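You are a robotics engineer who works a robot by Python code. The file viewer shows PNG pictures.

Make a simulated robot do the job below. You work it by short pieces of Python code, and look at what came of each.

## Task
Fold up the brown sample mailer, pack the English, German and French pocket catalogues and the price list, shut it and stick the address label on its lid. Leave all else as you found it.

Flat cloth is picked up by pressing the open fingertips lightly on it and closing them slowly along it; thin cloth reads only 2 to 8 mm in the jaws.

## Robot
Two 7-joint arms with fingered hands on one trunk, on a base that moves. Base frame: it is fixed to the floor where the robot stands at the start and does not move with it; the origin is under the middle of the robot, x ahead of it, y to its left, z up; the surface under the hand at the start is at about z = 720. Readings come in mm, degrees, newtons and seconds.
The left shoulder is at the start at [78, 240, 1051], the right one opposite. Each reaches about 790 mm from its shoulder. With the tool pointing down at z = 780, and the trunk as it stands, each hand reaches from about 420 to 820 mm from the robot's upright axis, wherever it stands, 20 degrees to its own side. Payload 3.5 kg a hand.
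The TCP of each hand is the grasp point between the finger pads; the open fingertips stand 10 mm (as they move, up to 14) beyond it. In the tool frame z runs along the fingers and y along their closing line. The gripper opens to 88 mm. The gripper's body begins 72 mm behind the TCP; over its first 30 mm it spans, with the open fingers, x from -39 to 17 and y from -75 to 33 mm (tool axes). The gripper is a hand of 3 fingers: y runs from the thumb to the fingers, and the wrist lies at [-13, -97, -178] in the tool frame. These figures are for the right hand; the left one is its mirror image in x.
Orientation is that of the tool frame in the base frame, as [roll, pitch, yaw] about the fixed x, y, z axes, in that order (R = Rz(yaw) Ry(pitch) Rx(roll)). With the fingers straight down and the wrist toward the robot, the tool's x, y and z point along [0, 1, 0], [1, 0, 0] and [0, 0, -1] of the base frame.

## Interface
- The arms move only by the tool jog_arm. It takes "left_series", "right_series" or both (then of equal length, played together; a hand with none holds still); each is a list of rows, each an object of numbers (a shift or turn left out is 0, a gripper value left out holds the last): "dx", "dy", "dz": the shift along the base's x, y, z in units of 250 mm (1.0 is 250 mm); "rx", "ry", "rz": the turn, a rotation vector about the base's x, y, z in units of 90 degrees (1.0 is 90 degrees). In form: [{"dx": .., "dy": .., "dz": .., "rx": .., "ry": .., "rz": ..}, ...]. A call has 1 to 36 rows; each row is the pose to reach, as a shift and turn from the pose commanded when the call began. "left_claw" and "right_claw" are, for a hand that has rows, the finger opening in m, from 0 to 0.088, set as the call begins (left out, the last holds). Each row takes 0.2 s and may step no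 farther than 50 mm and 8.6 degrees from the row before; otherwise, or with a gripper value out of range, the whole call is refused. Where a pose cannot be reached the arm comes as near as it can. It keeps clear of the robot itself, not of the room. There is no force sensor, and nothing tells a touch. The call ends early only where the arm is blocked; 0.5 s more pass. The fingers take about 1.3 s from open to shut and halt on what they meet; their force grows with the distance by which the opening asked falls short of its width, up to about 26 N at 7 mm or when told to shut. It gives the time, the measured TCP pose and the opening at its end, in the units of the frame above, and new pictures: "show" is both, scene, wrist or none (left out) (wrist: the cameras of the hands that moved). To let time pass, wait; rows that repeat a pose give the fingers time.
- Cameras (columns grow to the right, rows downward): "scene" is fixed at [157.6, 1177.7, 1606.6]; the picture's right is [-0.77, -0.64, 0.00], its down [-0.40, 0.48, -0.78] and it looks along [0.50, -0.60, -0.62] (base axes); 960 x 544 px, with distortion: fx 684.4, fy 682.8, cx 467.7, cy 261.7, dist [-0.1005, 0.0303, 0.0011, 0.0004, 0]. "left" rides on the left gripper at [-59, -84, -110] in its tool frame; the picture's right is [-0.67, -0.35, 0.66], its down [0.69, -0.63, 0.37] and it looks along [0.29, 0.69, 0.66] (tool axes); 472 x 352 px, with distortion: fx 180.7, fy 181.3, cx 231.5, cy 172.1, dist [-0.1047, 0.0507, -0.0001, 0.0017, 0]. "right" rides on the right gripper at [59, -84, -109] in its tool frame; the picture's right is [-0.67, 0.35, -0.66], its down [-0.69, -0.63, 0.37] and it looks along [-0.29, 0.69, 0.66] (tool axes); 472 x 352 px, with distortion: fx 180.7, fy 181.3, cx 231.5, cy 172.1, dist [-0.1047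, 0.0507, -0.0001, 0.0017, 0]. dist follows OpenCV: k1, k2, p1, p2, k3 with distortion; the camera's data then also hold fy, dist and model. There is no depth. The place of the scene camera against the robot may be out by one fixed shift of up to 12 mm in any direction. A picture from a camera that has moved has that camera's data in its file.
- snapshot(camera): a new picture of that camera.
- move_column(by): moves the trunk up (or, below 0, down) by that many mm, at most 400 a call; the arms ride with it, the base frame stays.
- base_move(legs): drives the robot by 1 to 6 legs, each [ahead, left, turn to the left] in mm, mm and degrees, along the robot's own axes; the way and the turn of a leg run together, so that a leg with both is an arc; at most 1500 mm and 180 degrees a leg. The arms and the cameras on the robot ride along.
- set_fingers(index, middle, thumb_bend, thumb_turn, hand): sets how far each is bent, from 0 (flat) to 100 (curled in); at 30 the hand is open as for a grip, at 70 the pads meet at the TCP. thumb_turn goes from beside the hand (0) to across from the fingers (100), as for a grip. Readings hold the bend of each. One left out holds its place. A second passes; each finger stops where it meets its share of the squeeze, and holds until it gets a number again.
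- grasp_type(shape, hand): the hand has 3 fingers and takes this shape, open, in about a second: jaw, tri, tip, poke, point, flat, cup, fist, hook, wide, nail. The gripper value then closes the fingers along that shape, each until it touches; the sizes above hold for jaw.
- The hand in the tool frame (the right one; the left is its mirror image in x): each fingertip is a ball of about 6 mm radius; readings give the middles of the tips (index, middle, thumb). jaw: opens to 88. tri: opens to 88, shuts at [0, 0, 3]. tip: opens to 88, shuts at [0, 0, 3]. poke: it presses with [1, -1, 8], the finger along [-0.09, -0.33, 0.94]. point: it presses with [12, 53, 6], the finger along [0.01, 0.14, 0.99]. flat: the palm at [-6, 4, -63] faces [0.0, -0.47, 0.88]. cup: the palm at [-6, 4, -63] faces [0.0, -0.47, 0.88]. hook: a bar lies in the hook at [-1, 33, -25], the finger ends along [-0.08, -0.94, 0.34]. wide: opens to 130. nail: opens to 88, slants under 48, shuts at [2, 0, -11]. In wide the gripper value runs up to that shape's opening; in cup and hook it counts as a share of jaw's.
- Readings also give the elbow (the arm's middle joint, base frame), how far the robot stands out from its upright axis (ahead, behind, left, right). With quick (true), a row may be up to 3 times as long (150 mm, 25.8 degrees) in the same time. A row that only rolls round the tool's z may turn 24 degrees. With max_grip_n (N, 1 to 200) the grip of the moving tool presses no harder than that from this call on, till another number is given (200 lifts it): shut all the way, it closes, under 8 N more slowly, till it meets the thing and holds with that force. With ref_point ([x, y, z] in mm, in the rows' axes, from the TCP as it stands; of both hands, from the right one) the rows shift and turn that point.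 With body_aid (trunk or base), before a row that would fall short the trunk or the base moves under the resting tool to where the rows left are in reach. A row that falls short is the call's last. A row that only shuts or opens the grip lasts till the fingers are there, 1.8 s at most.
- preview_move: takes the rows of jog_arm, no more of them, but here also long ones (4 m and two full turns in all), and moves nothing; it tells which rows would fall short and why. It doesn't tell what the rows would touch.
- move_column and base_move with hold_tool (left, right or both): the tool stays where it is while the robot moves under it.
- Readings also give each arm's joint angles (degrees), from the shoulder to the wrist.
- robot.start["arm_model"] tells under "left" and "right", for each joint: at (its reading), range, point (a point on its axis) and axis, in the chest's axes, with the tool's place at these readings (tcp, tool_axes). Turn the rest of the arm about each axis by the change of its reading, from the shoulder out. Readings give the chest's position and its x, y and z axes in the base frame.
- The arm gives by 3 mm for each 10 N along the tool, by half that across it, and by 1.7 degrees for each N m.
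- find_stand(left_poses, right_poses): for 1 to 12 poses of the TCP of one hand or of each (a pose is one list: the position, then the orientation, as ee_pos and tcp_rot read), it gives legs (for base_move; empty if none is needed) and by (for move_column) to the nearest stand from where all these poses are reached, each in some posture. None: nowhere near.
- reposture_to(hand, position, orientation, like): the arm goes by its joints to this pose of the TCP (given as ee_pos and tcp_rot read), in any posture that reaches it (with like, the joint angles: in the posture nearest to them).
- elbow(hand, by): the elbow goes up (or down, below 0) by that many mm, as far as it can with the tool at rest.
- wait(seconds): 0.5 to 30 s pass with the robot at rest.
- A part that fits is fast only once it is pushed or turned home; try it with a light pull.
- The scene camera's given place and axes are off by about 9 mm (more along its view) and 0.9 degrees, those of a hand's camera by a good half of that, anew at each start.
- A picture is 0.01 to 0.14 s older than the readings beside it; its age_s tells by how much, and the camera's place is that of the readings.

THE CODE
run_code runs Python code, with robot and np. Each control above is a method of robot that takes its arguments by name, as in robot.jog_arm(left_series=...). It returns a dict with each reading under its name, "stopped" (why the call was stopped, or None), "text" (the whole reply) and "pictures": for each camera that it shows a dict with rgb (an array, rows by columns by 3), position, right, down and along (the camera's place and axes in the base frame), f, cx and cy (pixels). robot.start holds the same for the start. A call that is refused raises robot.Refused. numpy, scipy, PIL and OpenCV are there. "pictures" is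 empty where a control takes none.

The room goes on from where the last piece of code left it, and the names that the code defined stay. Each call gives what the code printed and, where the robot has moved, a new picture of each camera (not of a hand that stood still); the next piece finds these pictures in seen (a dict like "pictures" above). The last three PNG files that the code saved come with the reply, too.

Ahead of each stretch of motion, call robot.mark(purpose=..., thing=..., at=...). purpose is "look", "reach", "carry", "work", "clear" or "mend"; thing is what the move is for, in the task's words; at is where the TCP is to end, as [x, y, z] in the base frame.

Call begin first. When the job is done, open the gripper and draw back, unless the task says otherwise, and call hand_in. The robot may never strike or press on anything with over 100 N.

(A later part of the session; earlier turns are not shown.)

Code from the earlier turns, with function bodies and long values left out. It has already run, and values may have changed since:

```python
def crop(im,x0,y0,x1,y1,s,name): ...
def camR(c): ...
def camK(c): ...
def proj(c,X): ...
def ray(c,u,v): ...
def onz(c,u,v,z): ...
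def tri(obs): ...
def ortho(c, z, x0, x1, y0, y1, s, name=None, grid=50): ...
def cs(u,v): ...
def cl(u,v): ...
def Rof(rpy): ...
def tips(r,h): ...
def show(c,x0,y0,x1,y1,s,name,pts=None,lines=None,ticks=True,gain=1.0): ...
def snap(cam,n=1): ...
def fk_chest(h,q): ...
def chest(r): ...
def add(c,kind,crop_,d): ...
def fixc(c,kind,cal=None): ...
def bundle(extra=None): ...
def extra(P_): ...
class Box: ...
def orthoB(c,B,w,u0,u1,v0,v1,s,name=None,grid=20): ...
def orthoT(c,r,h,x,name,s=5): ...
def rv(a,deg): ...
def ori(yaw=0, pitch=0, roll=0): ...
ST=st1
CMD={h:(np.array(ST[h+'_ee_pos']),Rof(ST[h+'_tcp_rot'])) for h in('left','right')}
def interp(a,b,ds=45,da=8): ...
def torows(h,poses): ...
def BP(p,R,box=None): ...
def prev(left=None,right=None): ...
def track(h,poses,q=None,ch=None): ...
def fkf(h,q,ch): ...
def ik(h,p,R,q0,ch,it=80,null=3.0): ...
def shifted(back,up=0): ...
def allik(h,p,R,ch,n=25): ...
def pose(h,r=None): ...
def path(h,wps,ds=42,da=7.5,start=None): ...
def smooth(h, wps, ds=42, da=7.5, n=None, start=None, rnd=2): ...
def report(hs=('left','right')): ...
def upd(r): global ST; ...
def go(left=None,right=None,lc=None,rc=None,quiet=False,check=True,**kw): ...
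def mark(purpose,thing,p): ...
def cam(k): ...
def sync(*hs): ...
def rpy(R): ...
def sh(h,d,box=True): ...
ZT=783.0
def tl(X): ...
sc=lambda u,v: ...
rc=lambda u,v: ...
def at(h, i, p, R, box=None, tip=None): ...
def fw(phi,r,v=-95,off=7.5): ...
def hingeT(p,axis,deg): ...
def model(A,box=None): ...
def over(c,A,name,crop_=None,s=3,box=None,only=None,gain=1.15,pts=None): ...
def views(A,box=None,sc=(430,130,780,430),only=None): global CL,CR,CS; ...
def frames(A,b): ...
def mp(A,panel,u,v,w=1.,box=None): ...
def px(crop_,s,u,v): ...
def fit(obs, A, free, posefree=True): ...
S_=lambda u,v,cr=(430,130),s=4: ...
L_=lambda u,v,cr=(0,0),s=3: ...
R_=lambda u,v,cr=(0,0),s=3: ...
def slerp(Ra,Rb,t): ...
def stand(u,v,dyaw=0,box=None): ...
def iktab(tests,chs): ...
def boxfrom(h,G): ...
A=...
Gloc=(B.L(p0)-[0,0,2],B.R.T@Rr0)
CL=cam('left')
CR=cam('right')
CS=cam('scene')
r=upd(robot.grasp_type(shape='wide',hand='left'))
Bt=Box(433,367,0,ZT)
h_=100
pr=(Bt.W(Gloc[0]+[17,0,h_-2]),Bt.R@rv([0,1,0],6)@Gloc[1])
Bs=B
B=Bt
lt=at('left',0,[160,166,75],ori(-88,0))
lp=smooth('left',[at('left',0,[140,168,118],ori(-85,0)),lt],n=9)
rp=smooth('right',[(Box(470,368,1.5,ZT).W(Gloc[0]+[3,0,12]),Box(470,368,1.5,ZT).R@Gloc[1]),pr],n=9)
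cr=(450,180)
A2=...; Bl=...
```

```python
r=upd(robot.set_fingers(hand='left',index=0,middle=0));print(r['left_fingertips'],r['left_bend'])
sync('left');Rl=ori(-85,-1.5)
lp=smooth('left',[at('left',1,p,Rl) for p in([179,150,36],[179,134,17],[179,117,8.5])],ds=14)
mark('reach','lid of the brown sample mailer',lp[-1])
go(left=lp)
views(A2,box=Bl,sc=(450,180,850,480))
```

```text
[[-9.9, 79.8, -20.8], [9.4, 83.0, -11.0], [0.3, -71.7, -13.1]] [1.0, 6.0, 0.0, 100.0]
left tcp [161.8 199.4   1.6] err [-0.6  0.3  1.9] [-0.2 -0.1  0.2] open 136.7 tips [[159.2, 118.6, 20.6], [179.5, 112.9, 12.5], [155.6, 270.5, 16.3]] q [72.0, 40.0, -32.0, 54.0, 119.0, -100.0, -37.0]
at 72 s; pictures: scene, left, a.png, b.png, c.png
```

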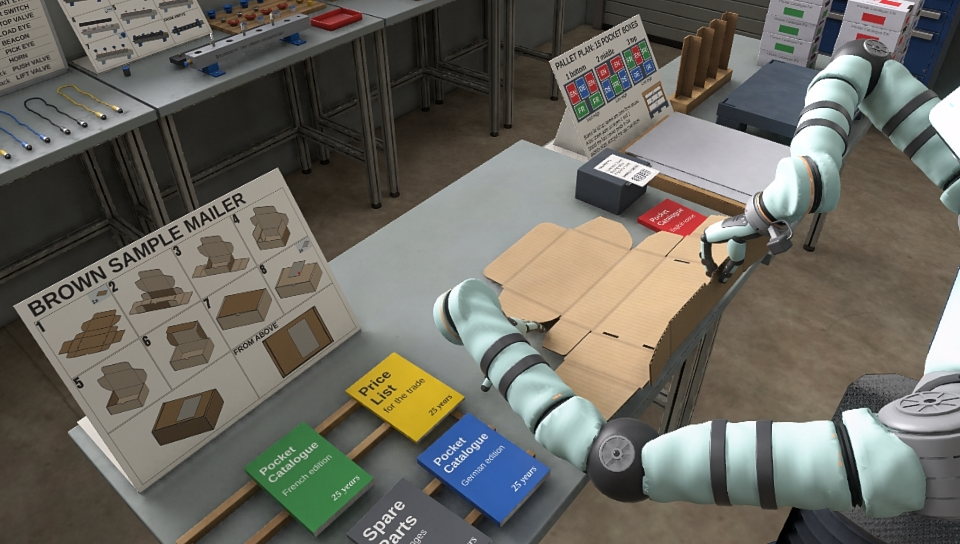

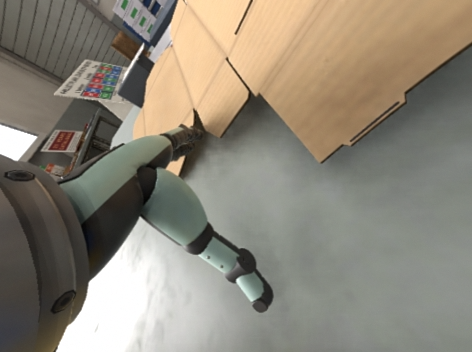

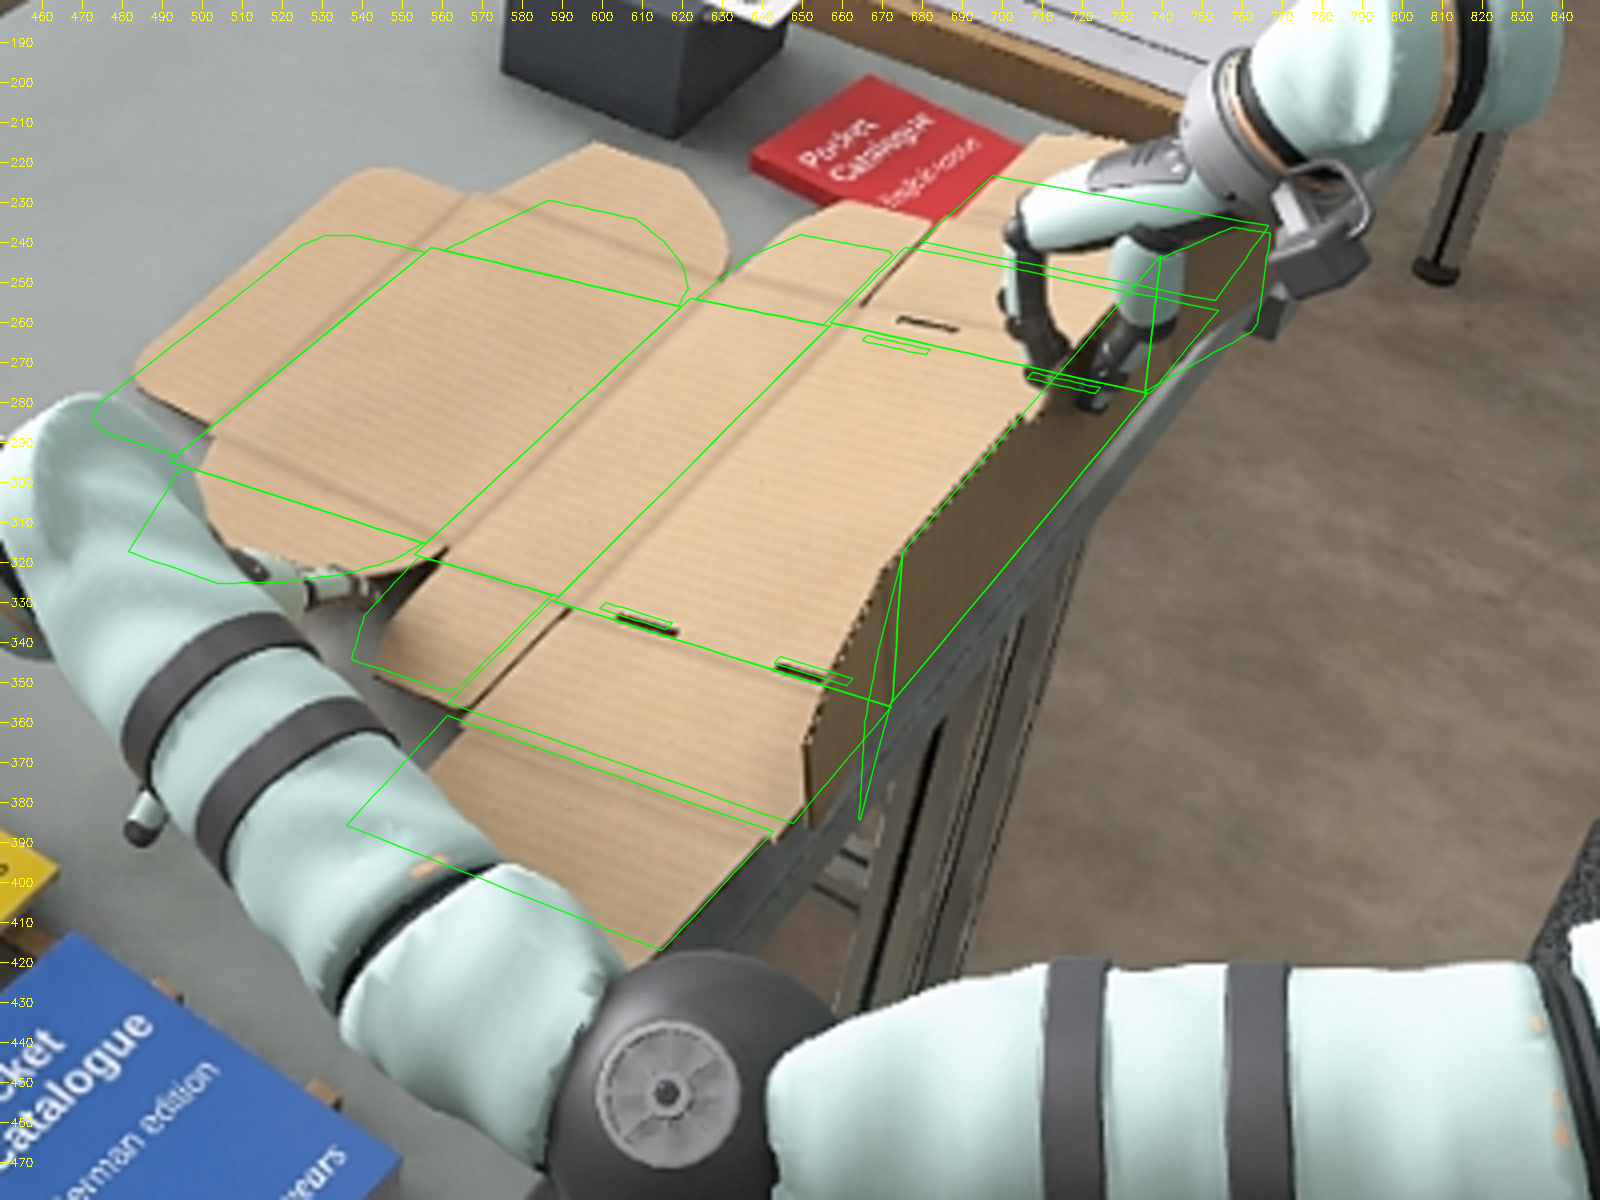

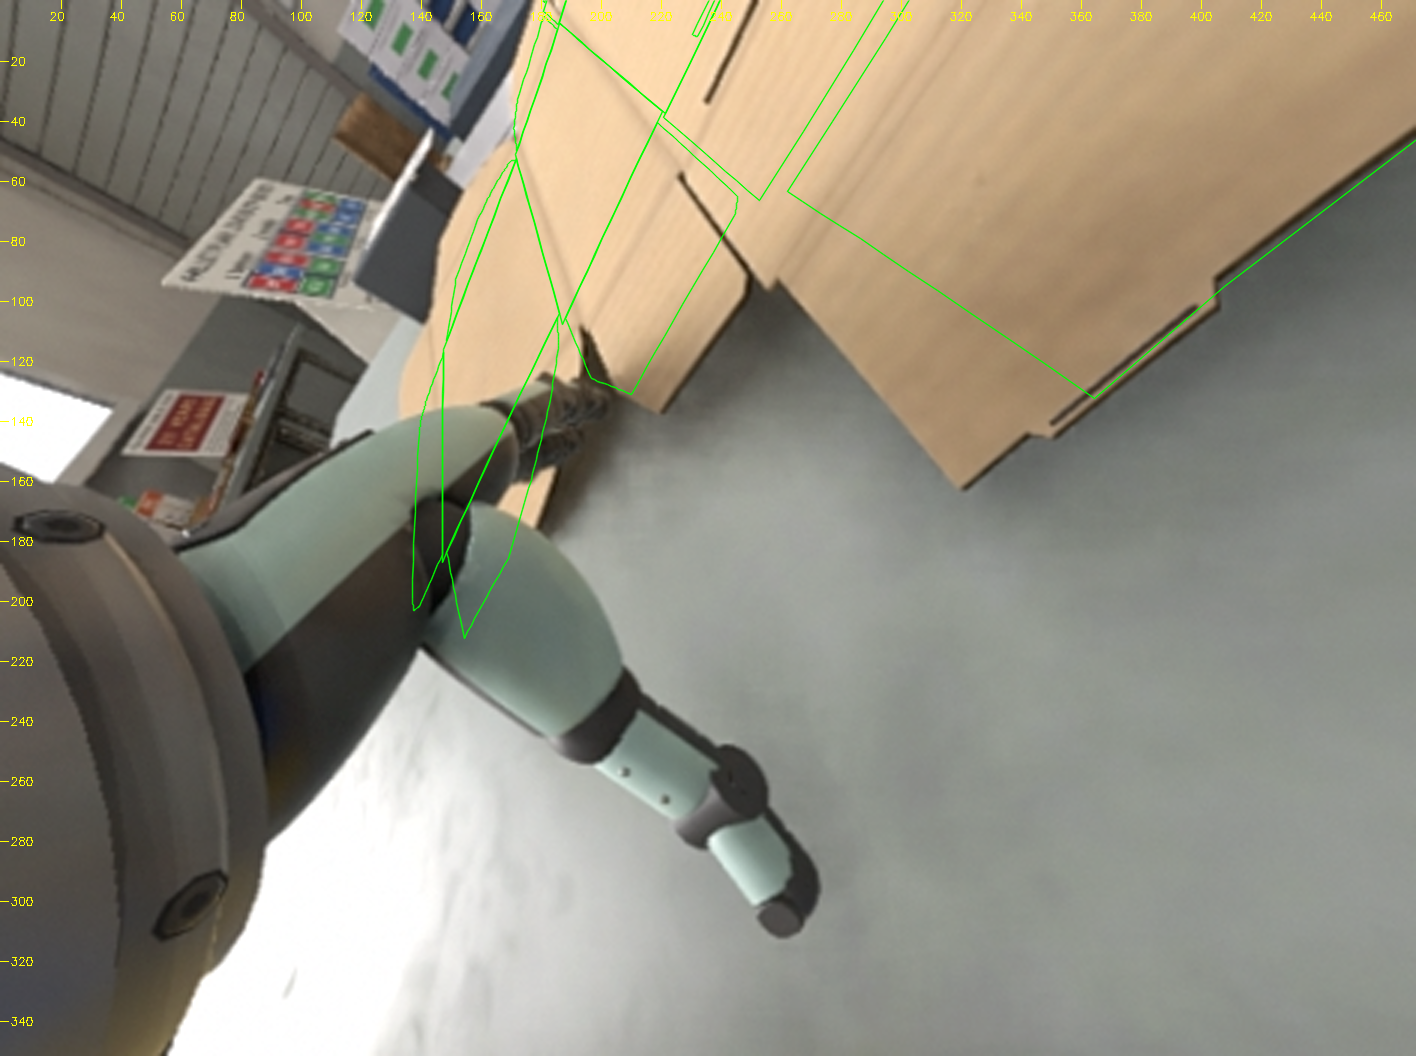

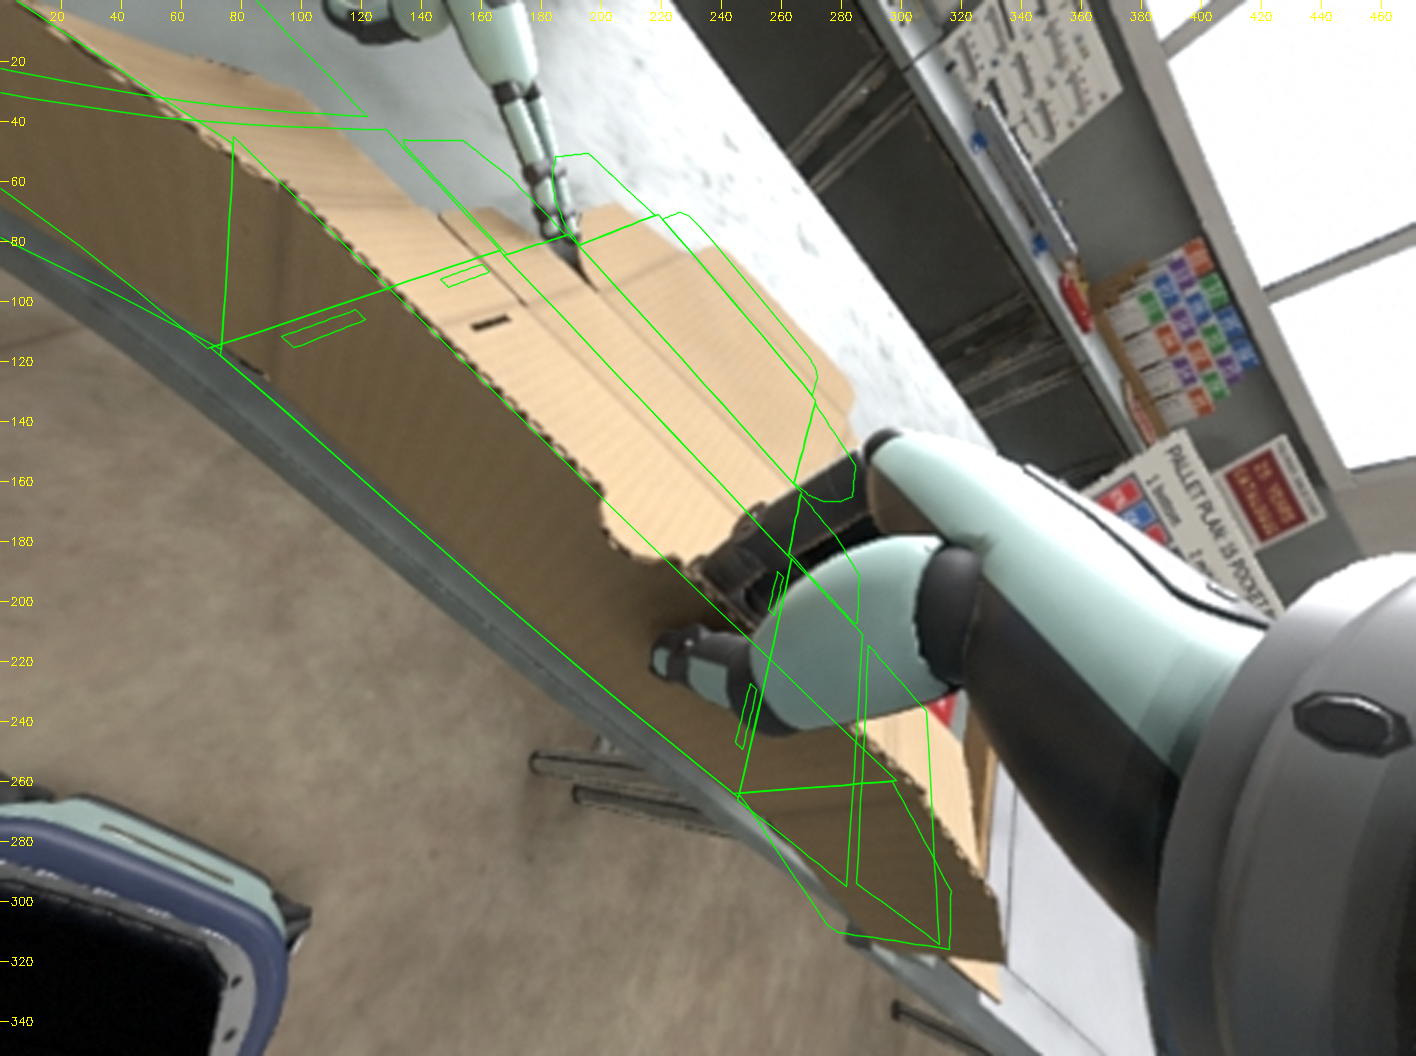

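```python
A2,Bl=fit([(*S_(376,678,cr),'b',(122,174)),(*S_(570,609,cr),'base',(74,107)),(*S_(448,547,cr),'b',(142,99)),(*S_(928,324,cr),'base',(37.7,-104.2)),(*S_(648,625,cr),'base',(37.7,104.2)),(*S_(862,306,cr),'base',(74,-107)),(*S_(597,142,cr),'lid',(251,-159)),(*S_(212,425,cr),'lid',(278.5,94)),(*S_(200,480,cr),'lfL',(251,159)),
 (*L_(962,489),'base',(65,252.5)),(*L_(663,413),'b',(122,174)),(*L_(582,328),'b',(142,99)),(*L_(680,176),'base',(74,107)),(*R_(491,323),'base',(37.7,104.2)),(*R_(232,148),'f',(-139.5,107)),(*R_(601,485),'f',(-139.5,11)),(*R_(1000,1003),'base',(-65,-252.5)),(*R_(620,203),'lfL',(251,159))],A2,['f','tilt','dz','roll','b','lid','lfL'])
for k,u,v in(('b',122,174),('b',134.5,149),('b',138,107),('lfL',146,114),('lfL',158,130),('lfL',178,146),('lfL',202,159),('lfL',251,159),('tuck',340,80),('tuck',340,-80),('base',-71,107),('base',-71,-107)): print(k,u,v,B.L(mp(A2,k,u,v,0,Bl)).round(1))
report()
show(CR,150,40,230,110,14,'a.png',pts=tips(ST,'left'));show(CL,160,100,230,185,12,'b.png',pts=tips(ST,'left'),gain=1.5);show(CS,495,300,575,355,16,'c.png',pts=tips(ST,'left'),gain=1.3);
```

```text
shift [ -1.4 -13.4  -7. ] pose [431.6 353.6 783. ] -7.0 {'f': np.float64(73.1), 'tilt': np.float64(19.7), 'dz': np.float64(35.8), 'roll': np.float64(8.1), 'b': np.float64(5.1), 'lid': np.float64(7.3), 'lfL': np.float64(7.2)} res [ 4.5  2.6  1.6  0.3  2.9  1.2  3.6  3.2 22.7  0.4  1.4  2.6  0.4  1.5  3.9  1.8  6.3  3.3]
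b 122 174 [136.4 144.9  14.4]
b 134.5 149 [146.6 118.8  14.5]
b 138 107 [146.9  77.   19.3]
lfL 146 114 [155.6  83.3  18.8]
lfL 158 130 [168.9  98.2  17.1]
lfL 178 146 [190.1 112.3  14.4]
lfL 202 159 [215.  123.   11.2]
lfL 251 159 [263.4 118.6   4.9]
tuck 340 80 [344.4  31.8  -3.5]
tuck 340 -80 [ 332.6 -126.3   17.9]
base -71 107 [-50.4 100.5  84. ]
base -71 -107 [ -66.2 -111.   112.5]
left tcp [161.8 199.4   1.6] err [-0.6  0.3  1.9] [-0.2 -0.1  0.2] open 136.7 tips [[159.2, 118.6, 20.6], [179.5, 112.9, 12.5], [155.6, 270.5, 16.3]] q [72.0, 40.0, -32.0, 54.0, 119.0, -100.0, -37.0]
right tcp [-56.7 -31.5 146. ] err [-1.3  0.7  1.4] [ 0.2  0.1 -0.1] open 0.1 tips [[-52.4, -26.6, 143.7], [-53.5, -41.8, 143.6], [-62.7, -32.0, 144.7]] q [122.0, 51.0, -86.0, 129.0, 108.0, -100.0, 138.0]
at 72 s; pictures: a.png, b.png, c.png
```

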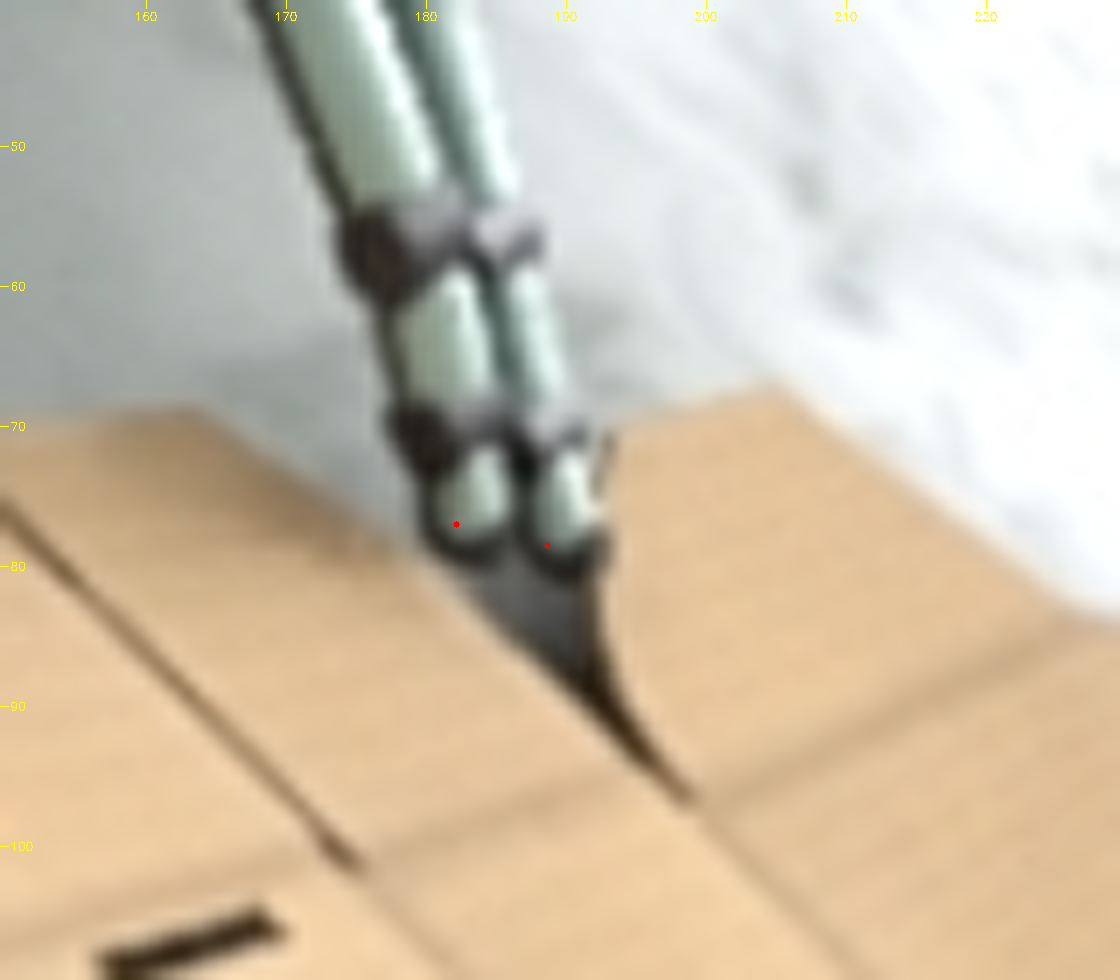

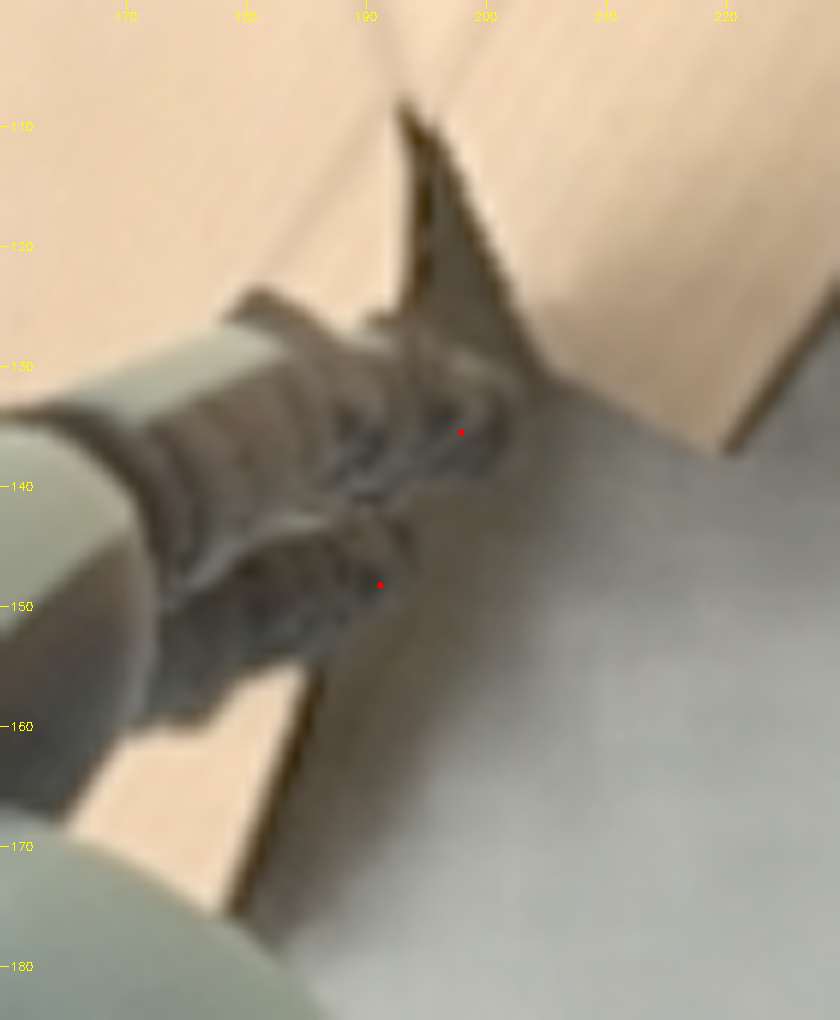

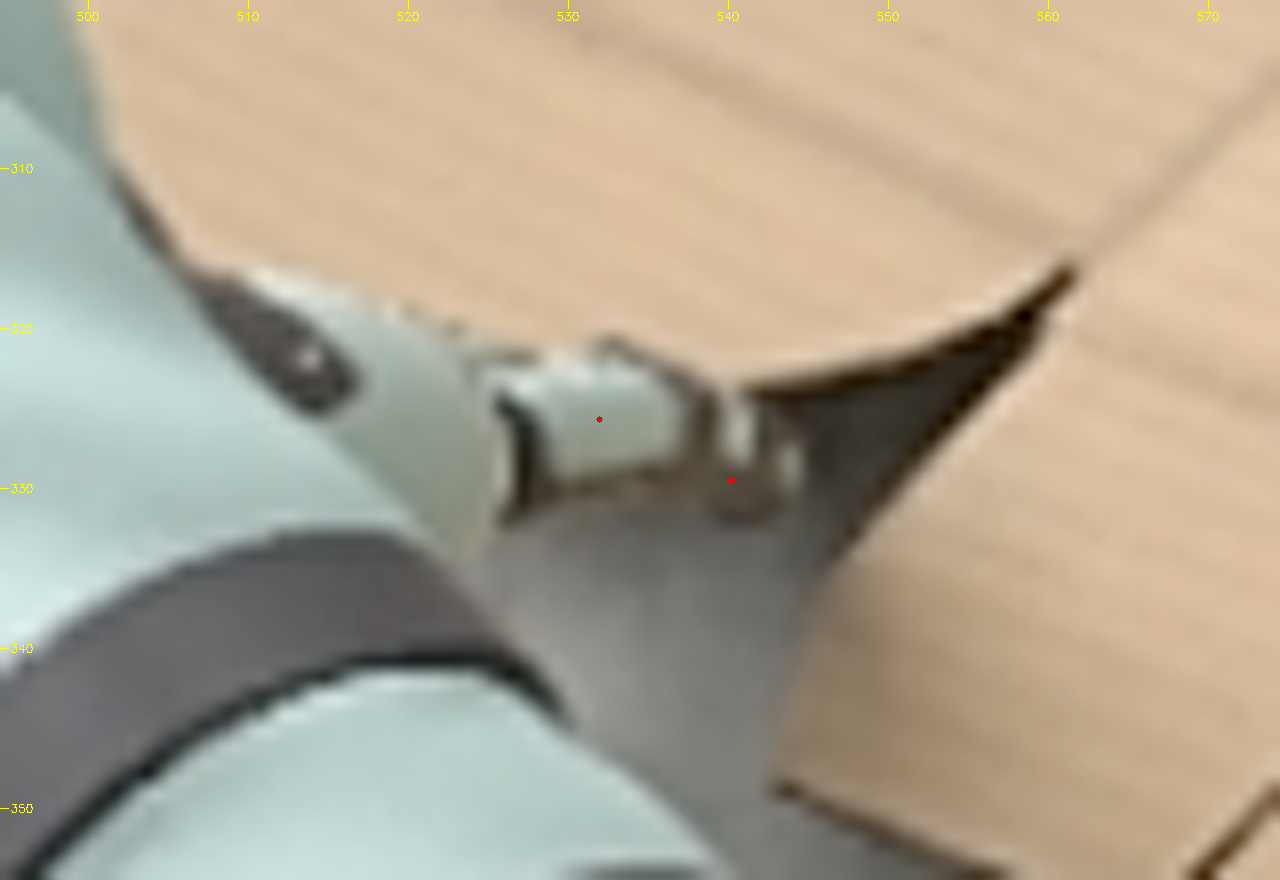

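```python
sync('left')
lp=smooth('left',[at('left',1,p,Rl) for p in([176,126,13],[174,143,9])],ds=12)
mark('mend','lid of the brown sample mailer',lp[-1])
go(left=lp)
views(A2,box=Bl,sc=(450,180,850,480))
```

```text
left tcp [156.1 228.8  -1.8] err [-0.5 -0.8 -0.2] [-0.1 -0.1  0.1] open 136.7 tips [[154.3, 147.3, 17.7], [173.3, 140.7, 11.8], [150.0, 299.9, 13.0]] q [70.0, 42.0, -31.0, 54.0, 121.0, -101.0, -39.0]
at 74 s; pictures: scene, left, a.png, b.png, c.png
```

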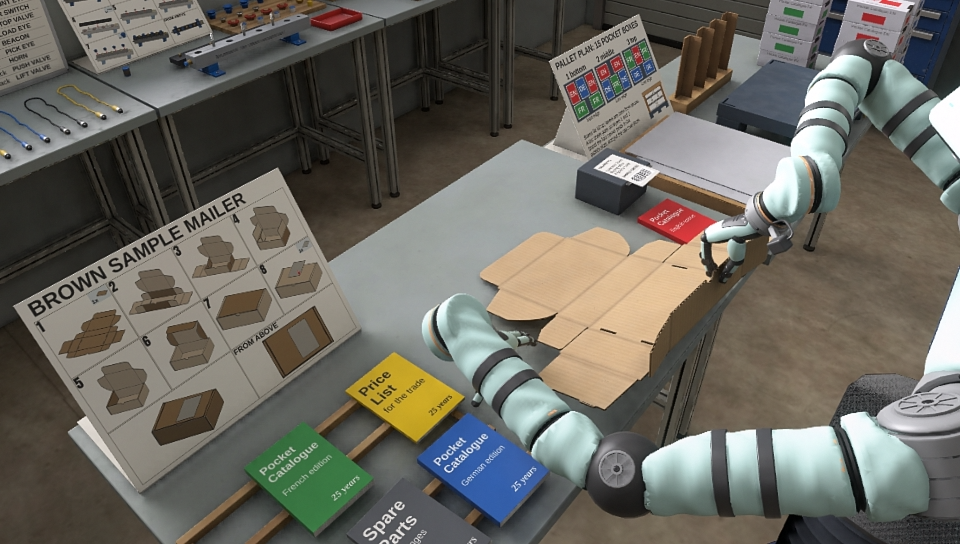

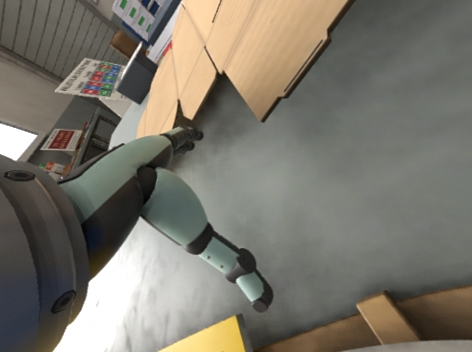

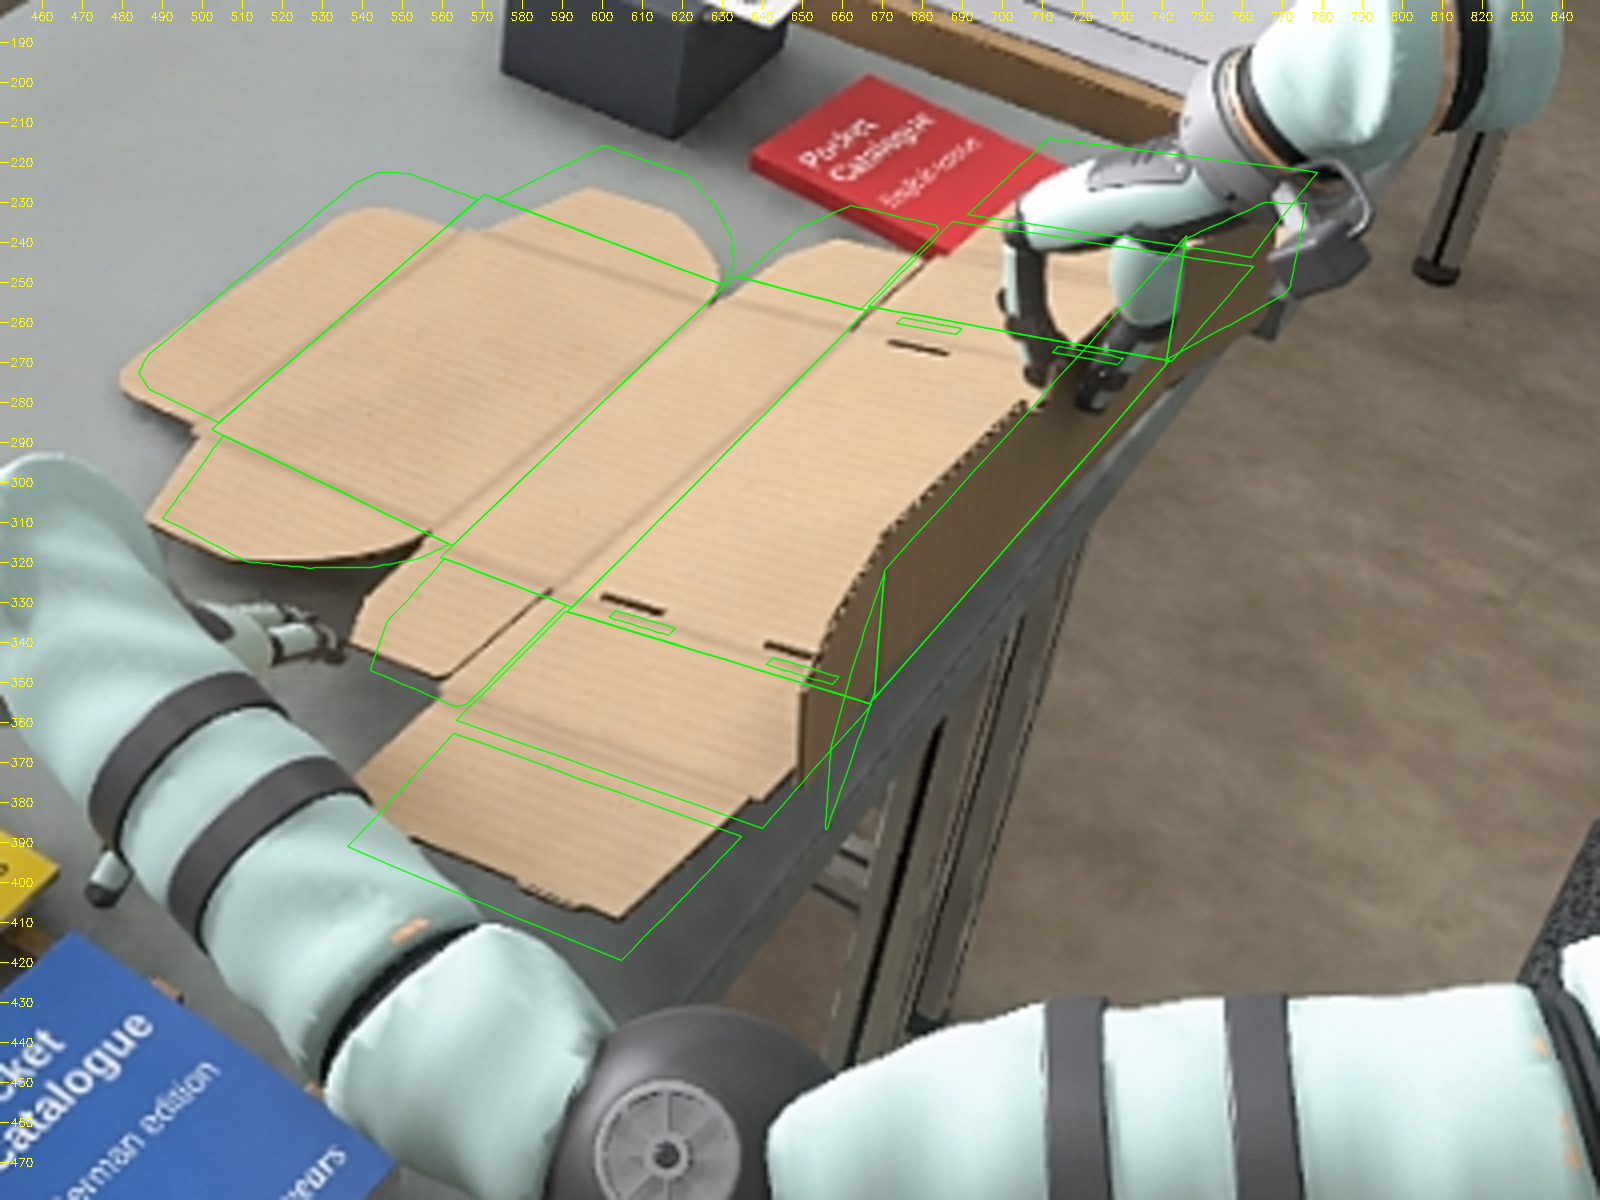

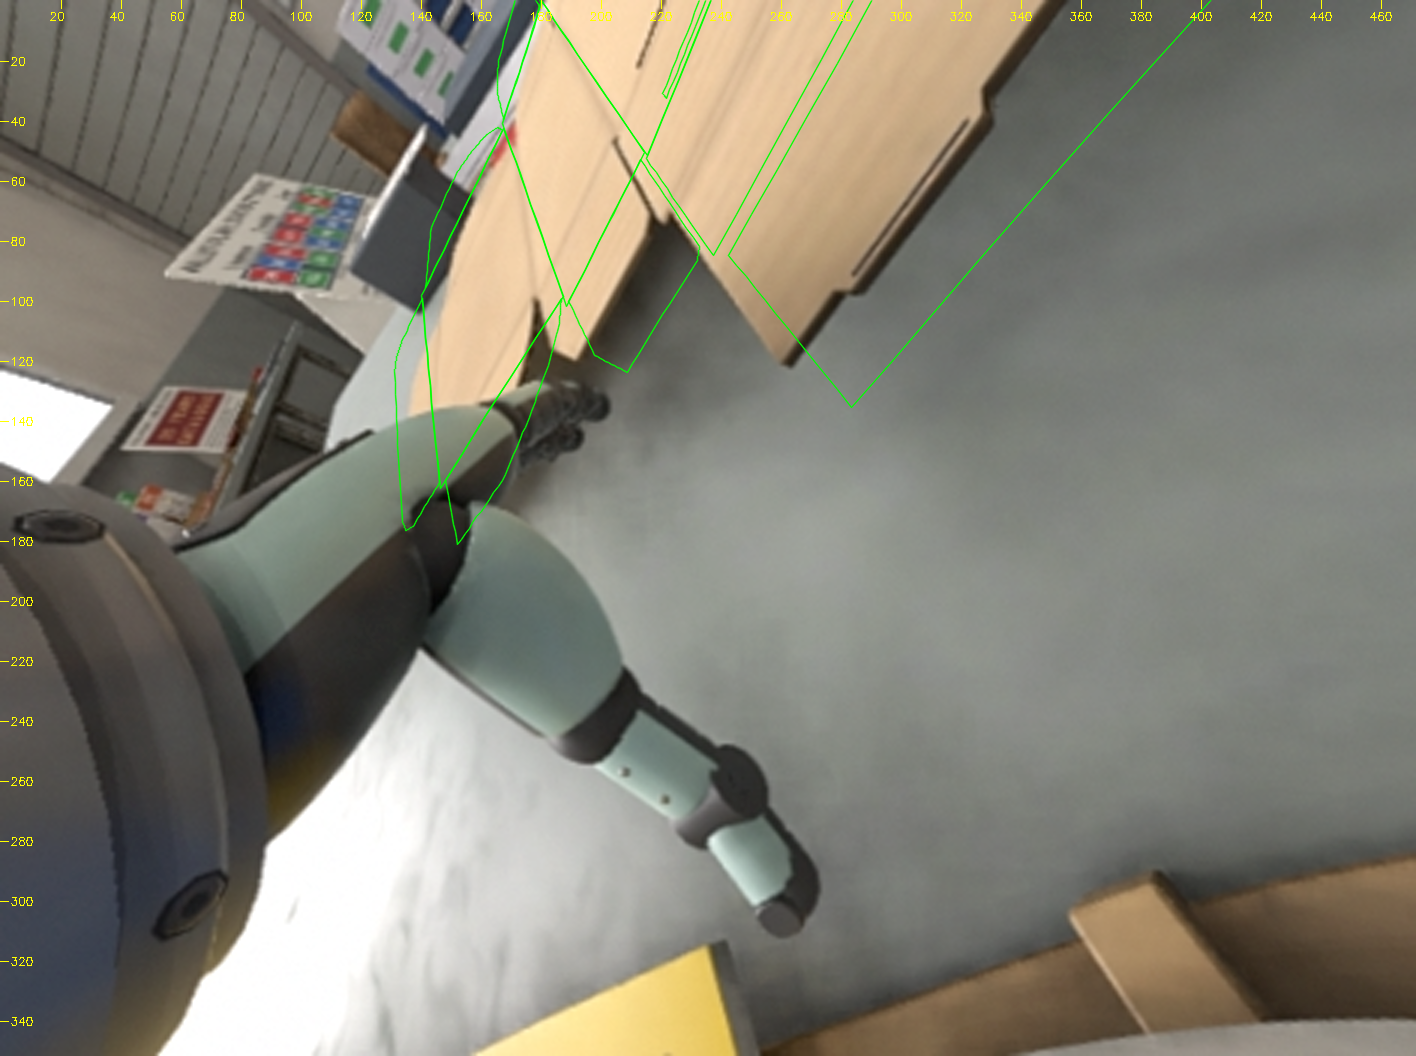

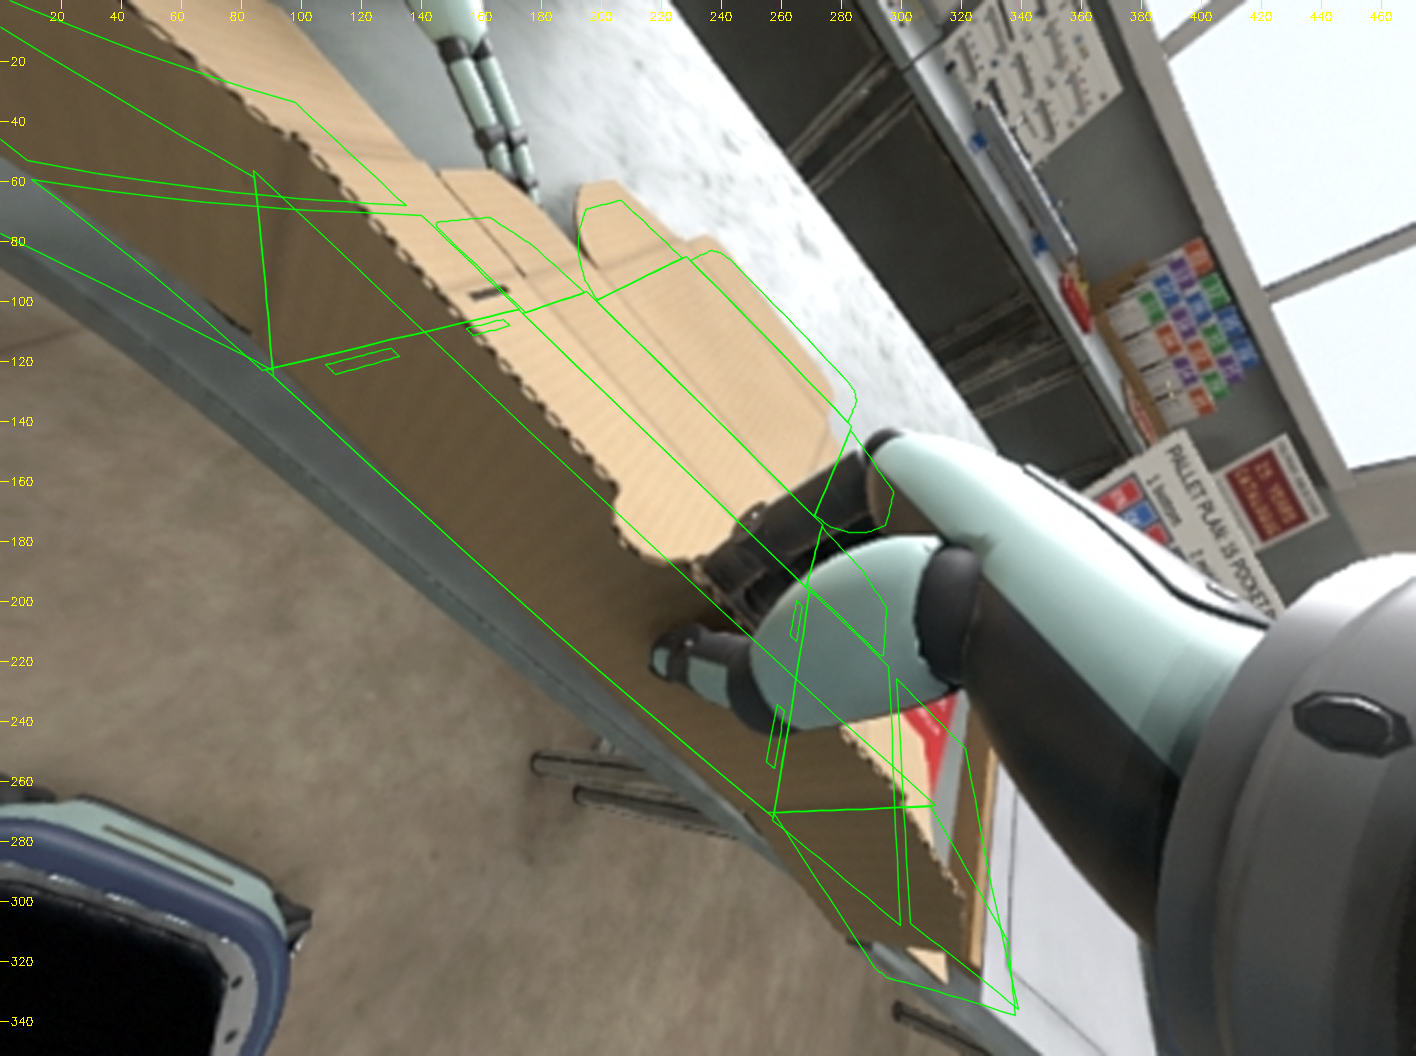

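```python
A2.update(lfL=0,roll=0)
A2,Bl=fit([(*S_(350,643,cr),'b',(122,174)),(*S_(552,590,cr),'base',(74,107)),(*S_(431,533,cr),'b',(142,99)),(*S_(919,348,cr),'base',(37.7,-104.2)),(*S_(633,604,cr),'base',(37.7,104.2)),(*S_(851,329,cr),'base',(74,-107)),(*S_(590,187,cr),'lid',(251,-159)),(*S_(197,425,cr),'lid',(278.5,94)),(*S_(146,517,cr),'lid',(251,159)),(*S_(620,915,cr),'base',(-65,252.5)),
 (*L_(785,365),'base',(65,252.5)),(*L_(577,359),'b',(122,174)),(*L_(537,298),'b',(142,99)),(*L_(614,140),'base',(74,107)),(*R_(489,293),'base',(37.7,104.2)),(*R_(275,133),'f',(-139.5,107)),(*R_(615,485),'f',(-139.5,11)),(*R_(947,982),'base',(-65,-252.5)),(*R_(616,181),'lid',(251,159))],A2,['f','tilt','dz','roll','b','lid'])
for k,u,v in(('b',122,174),('b',134.5,149),('b',138,107),('lid',146,114),('lid',158,130),('lid',178,146),('lid',202,159),('lid',251,159),('tuck',340,80),('tuck',340,-80),('base',-71,107),('base',-71,-107)): print(k,u,v,B.L(mp(A2,k,u,v,0,Bl)).round(1))
```

```text
shift [ 4.2 -7.  -5. ] pose [437.2 360.  783. ] -5.0 {'f': np.float64(76.8), 'tilt': np.float64(18.3), 'dz': np.float64(50.5), 'roll': np.float64(1.5), 'b': np.float64(3.1), 'lid': np.float64(5.2)} res [0.5 0.7 0.7 0.8 1.1 1.7 0.1 1.6 1.1 1.2 0.3 0.6 1.3 0.7 0.8 0.9 1.9 1.2 0.9]
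b 122 174 [138.8 155.8  35.5]
b 134.5 149 [148.8 129.9  32.9]
b 138 107 [148.9  87.7  33. ]
lid 146 114 [157.3  94.   31.2]
lid 158 130 [170.4 109.   28.7]
lid 178 146 [191.3 123.3  24.8]
lid 202 159 [215.8 134.2  20.3]
lid 251 159 [263.9 130.2  11.8]
tuck 340 80 [345.   44.1  -1.7]
tuck 340 -80 [ 332.2 -115.4    2.2]
base -71 107 [-49.9 105.2  95.3]
base -71 -107 [ -66.9 -108.1  100.6]
at 74 s; pictures: none, as the robot has not moved
```

```python
p,R=CMD['right']
rp=smooth('right',[(p+[6,0,30],rv([0,0,1],5.5)@R)],ds=12)
mark('mend','brown sample mailer',rp[-1])
go(right=rp)
CS,CL,CR=cam('scene'),cam('left'),cam('right')
Bl=Box(440,367,0,ZT);A2.update(tilt=22,dz=68,roll=0)
views(A2,box=Bl,sc=(450,180,850,480))
```

```text
right tcp [-48.4 -32.5 175.8] err [ 1.  -0.3  1.2] [0.1 0.2 0.1] open 0.1 tips [[-44.6, -27.2, 173.5], [-43.6, -42.6, 171.6], [-54.3, -33.6, 174.5]] q [123.0, 54.0, -82.0, 127.0, 111.0, -99.0, 127.0]
at 75 s; pictures: scene, right, a.png, b.png, c.png
```

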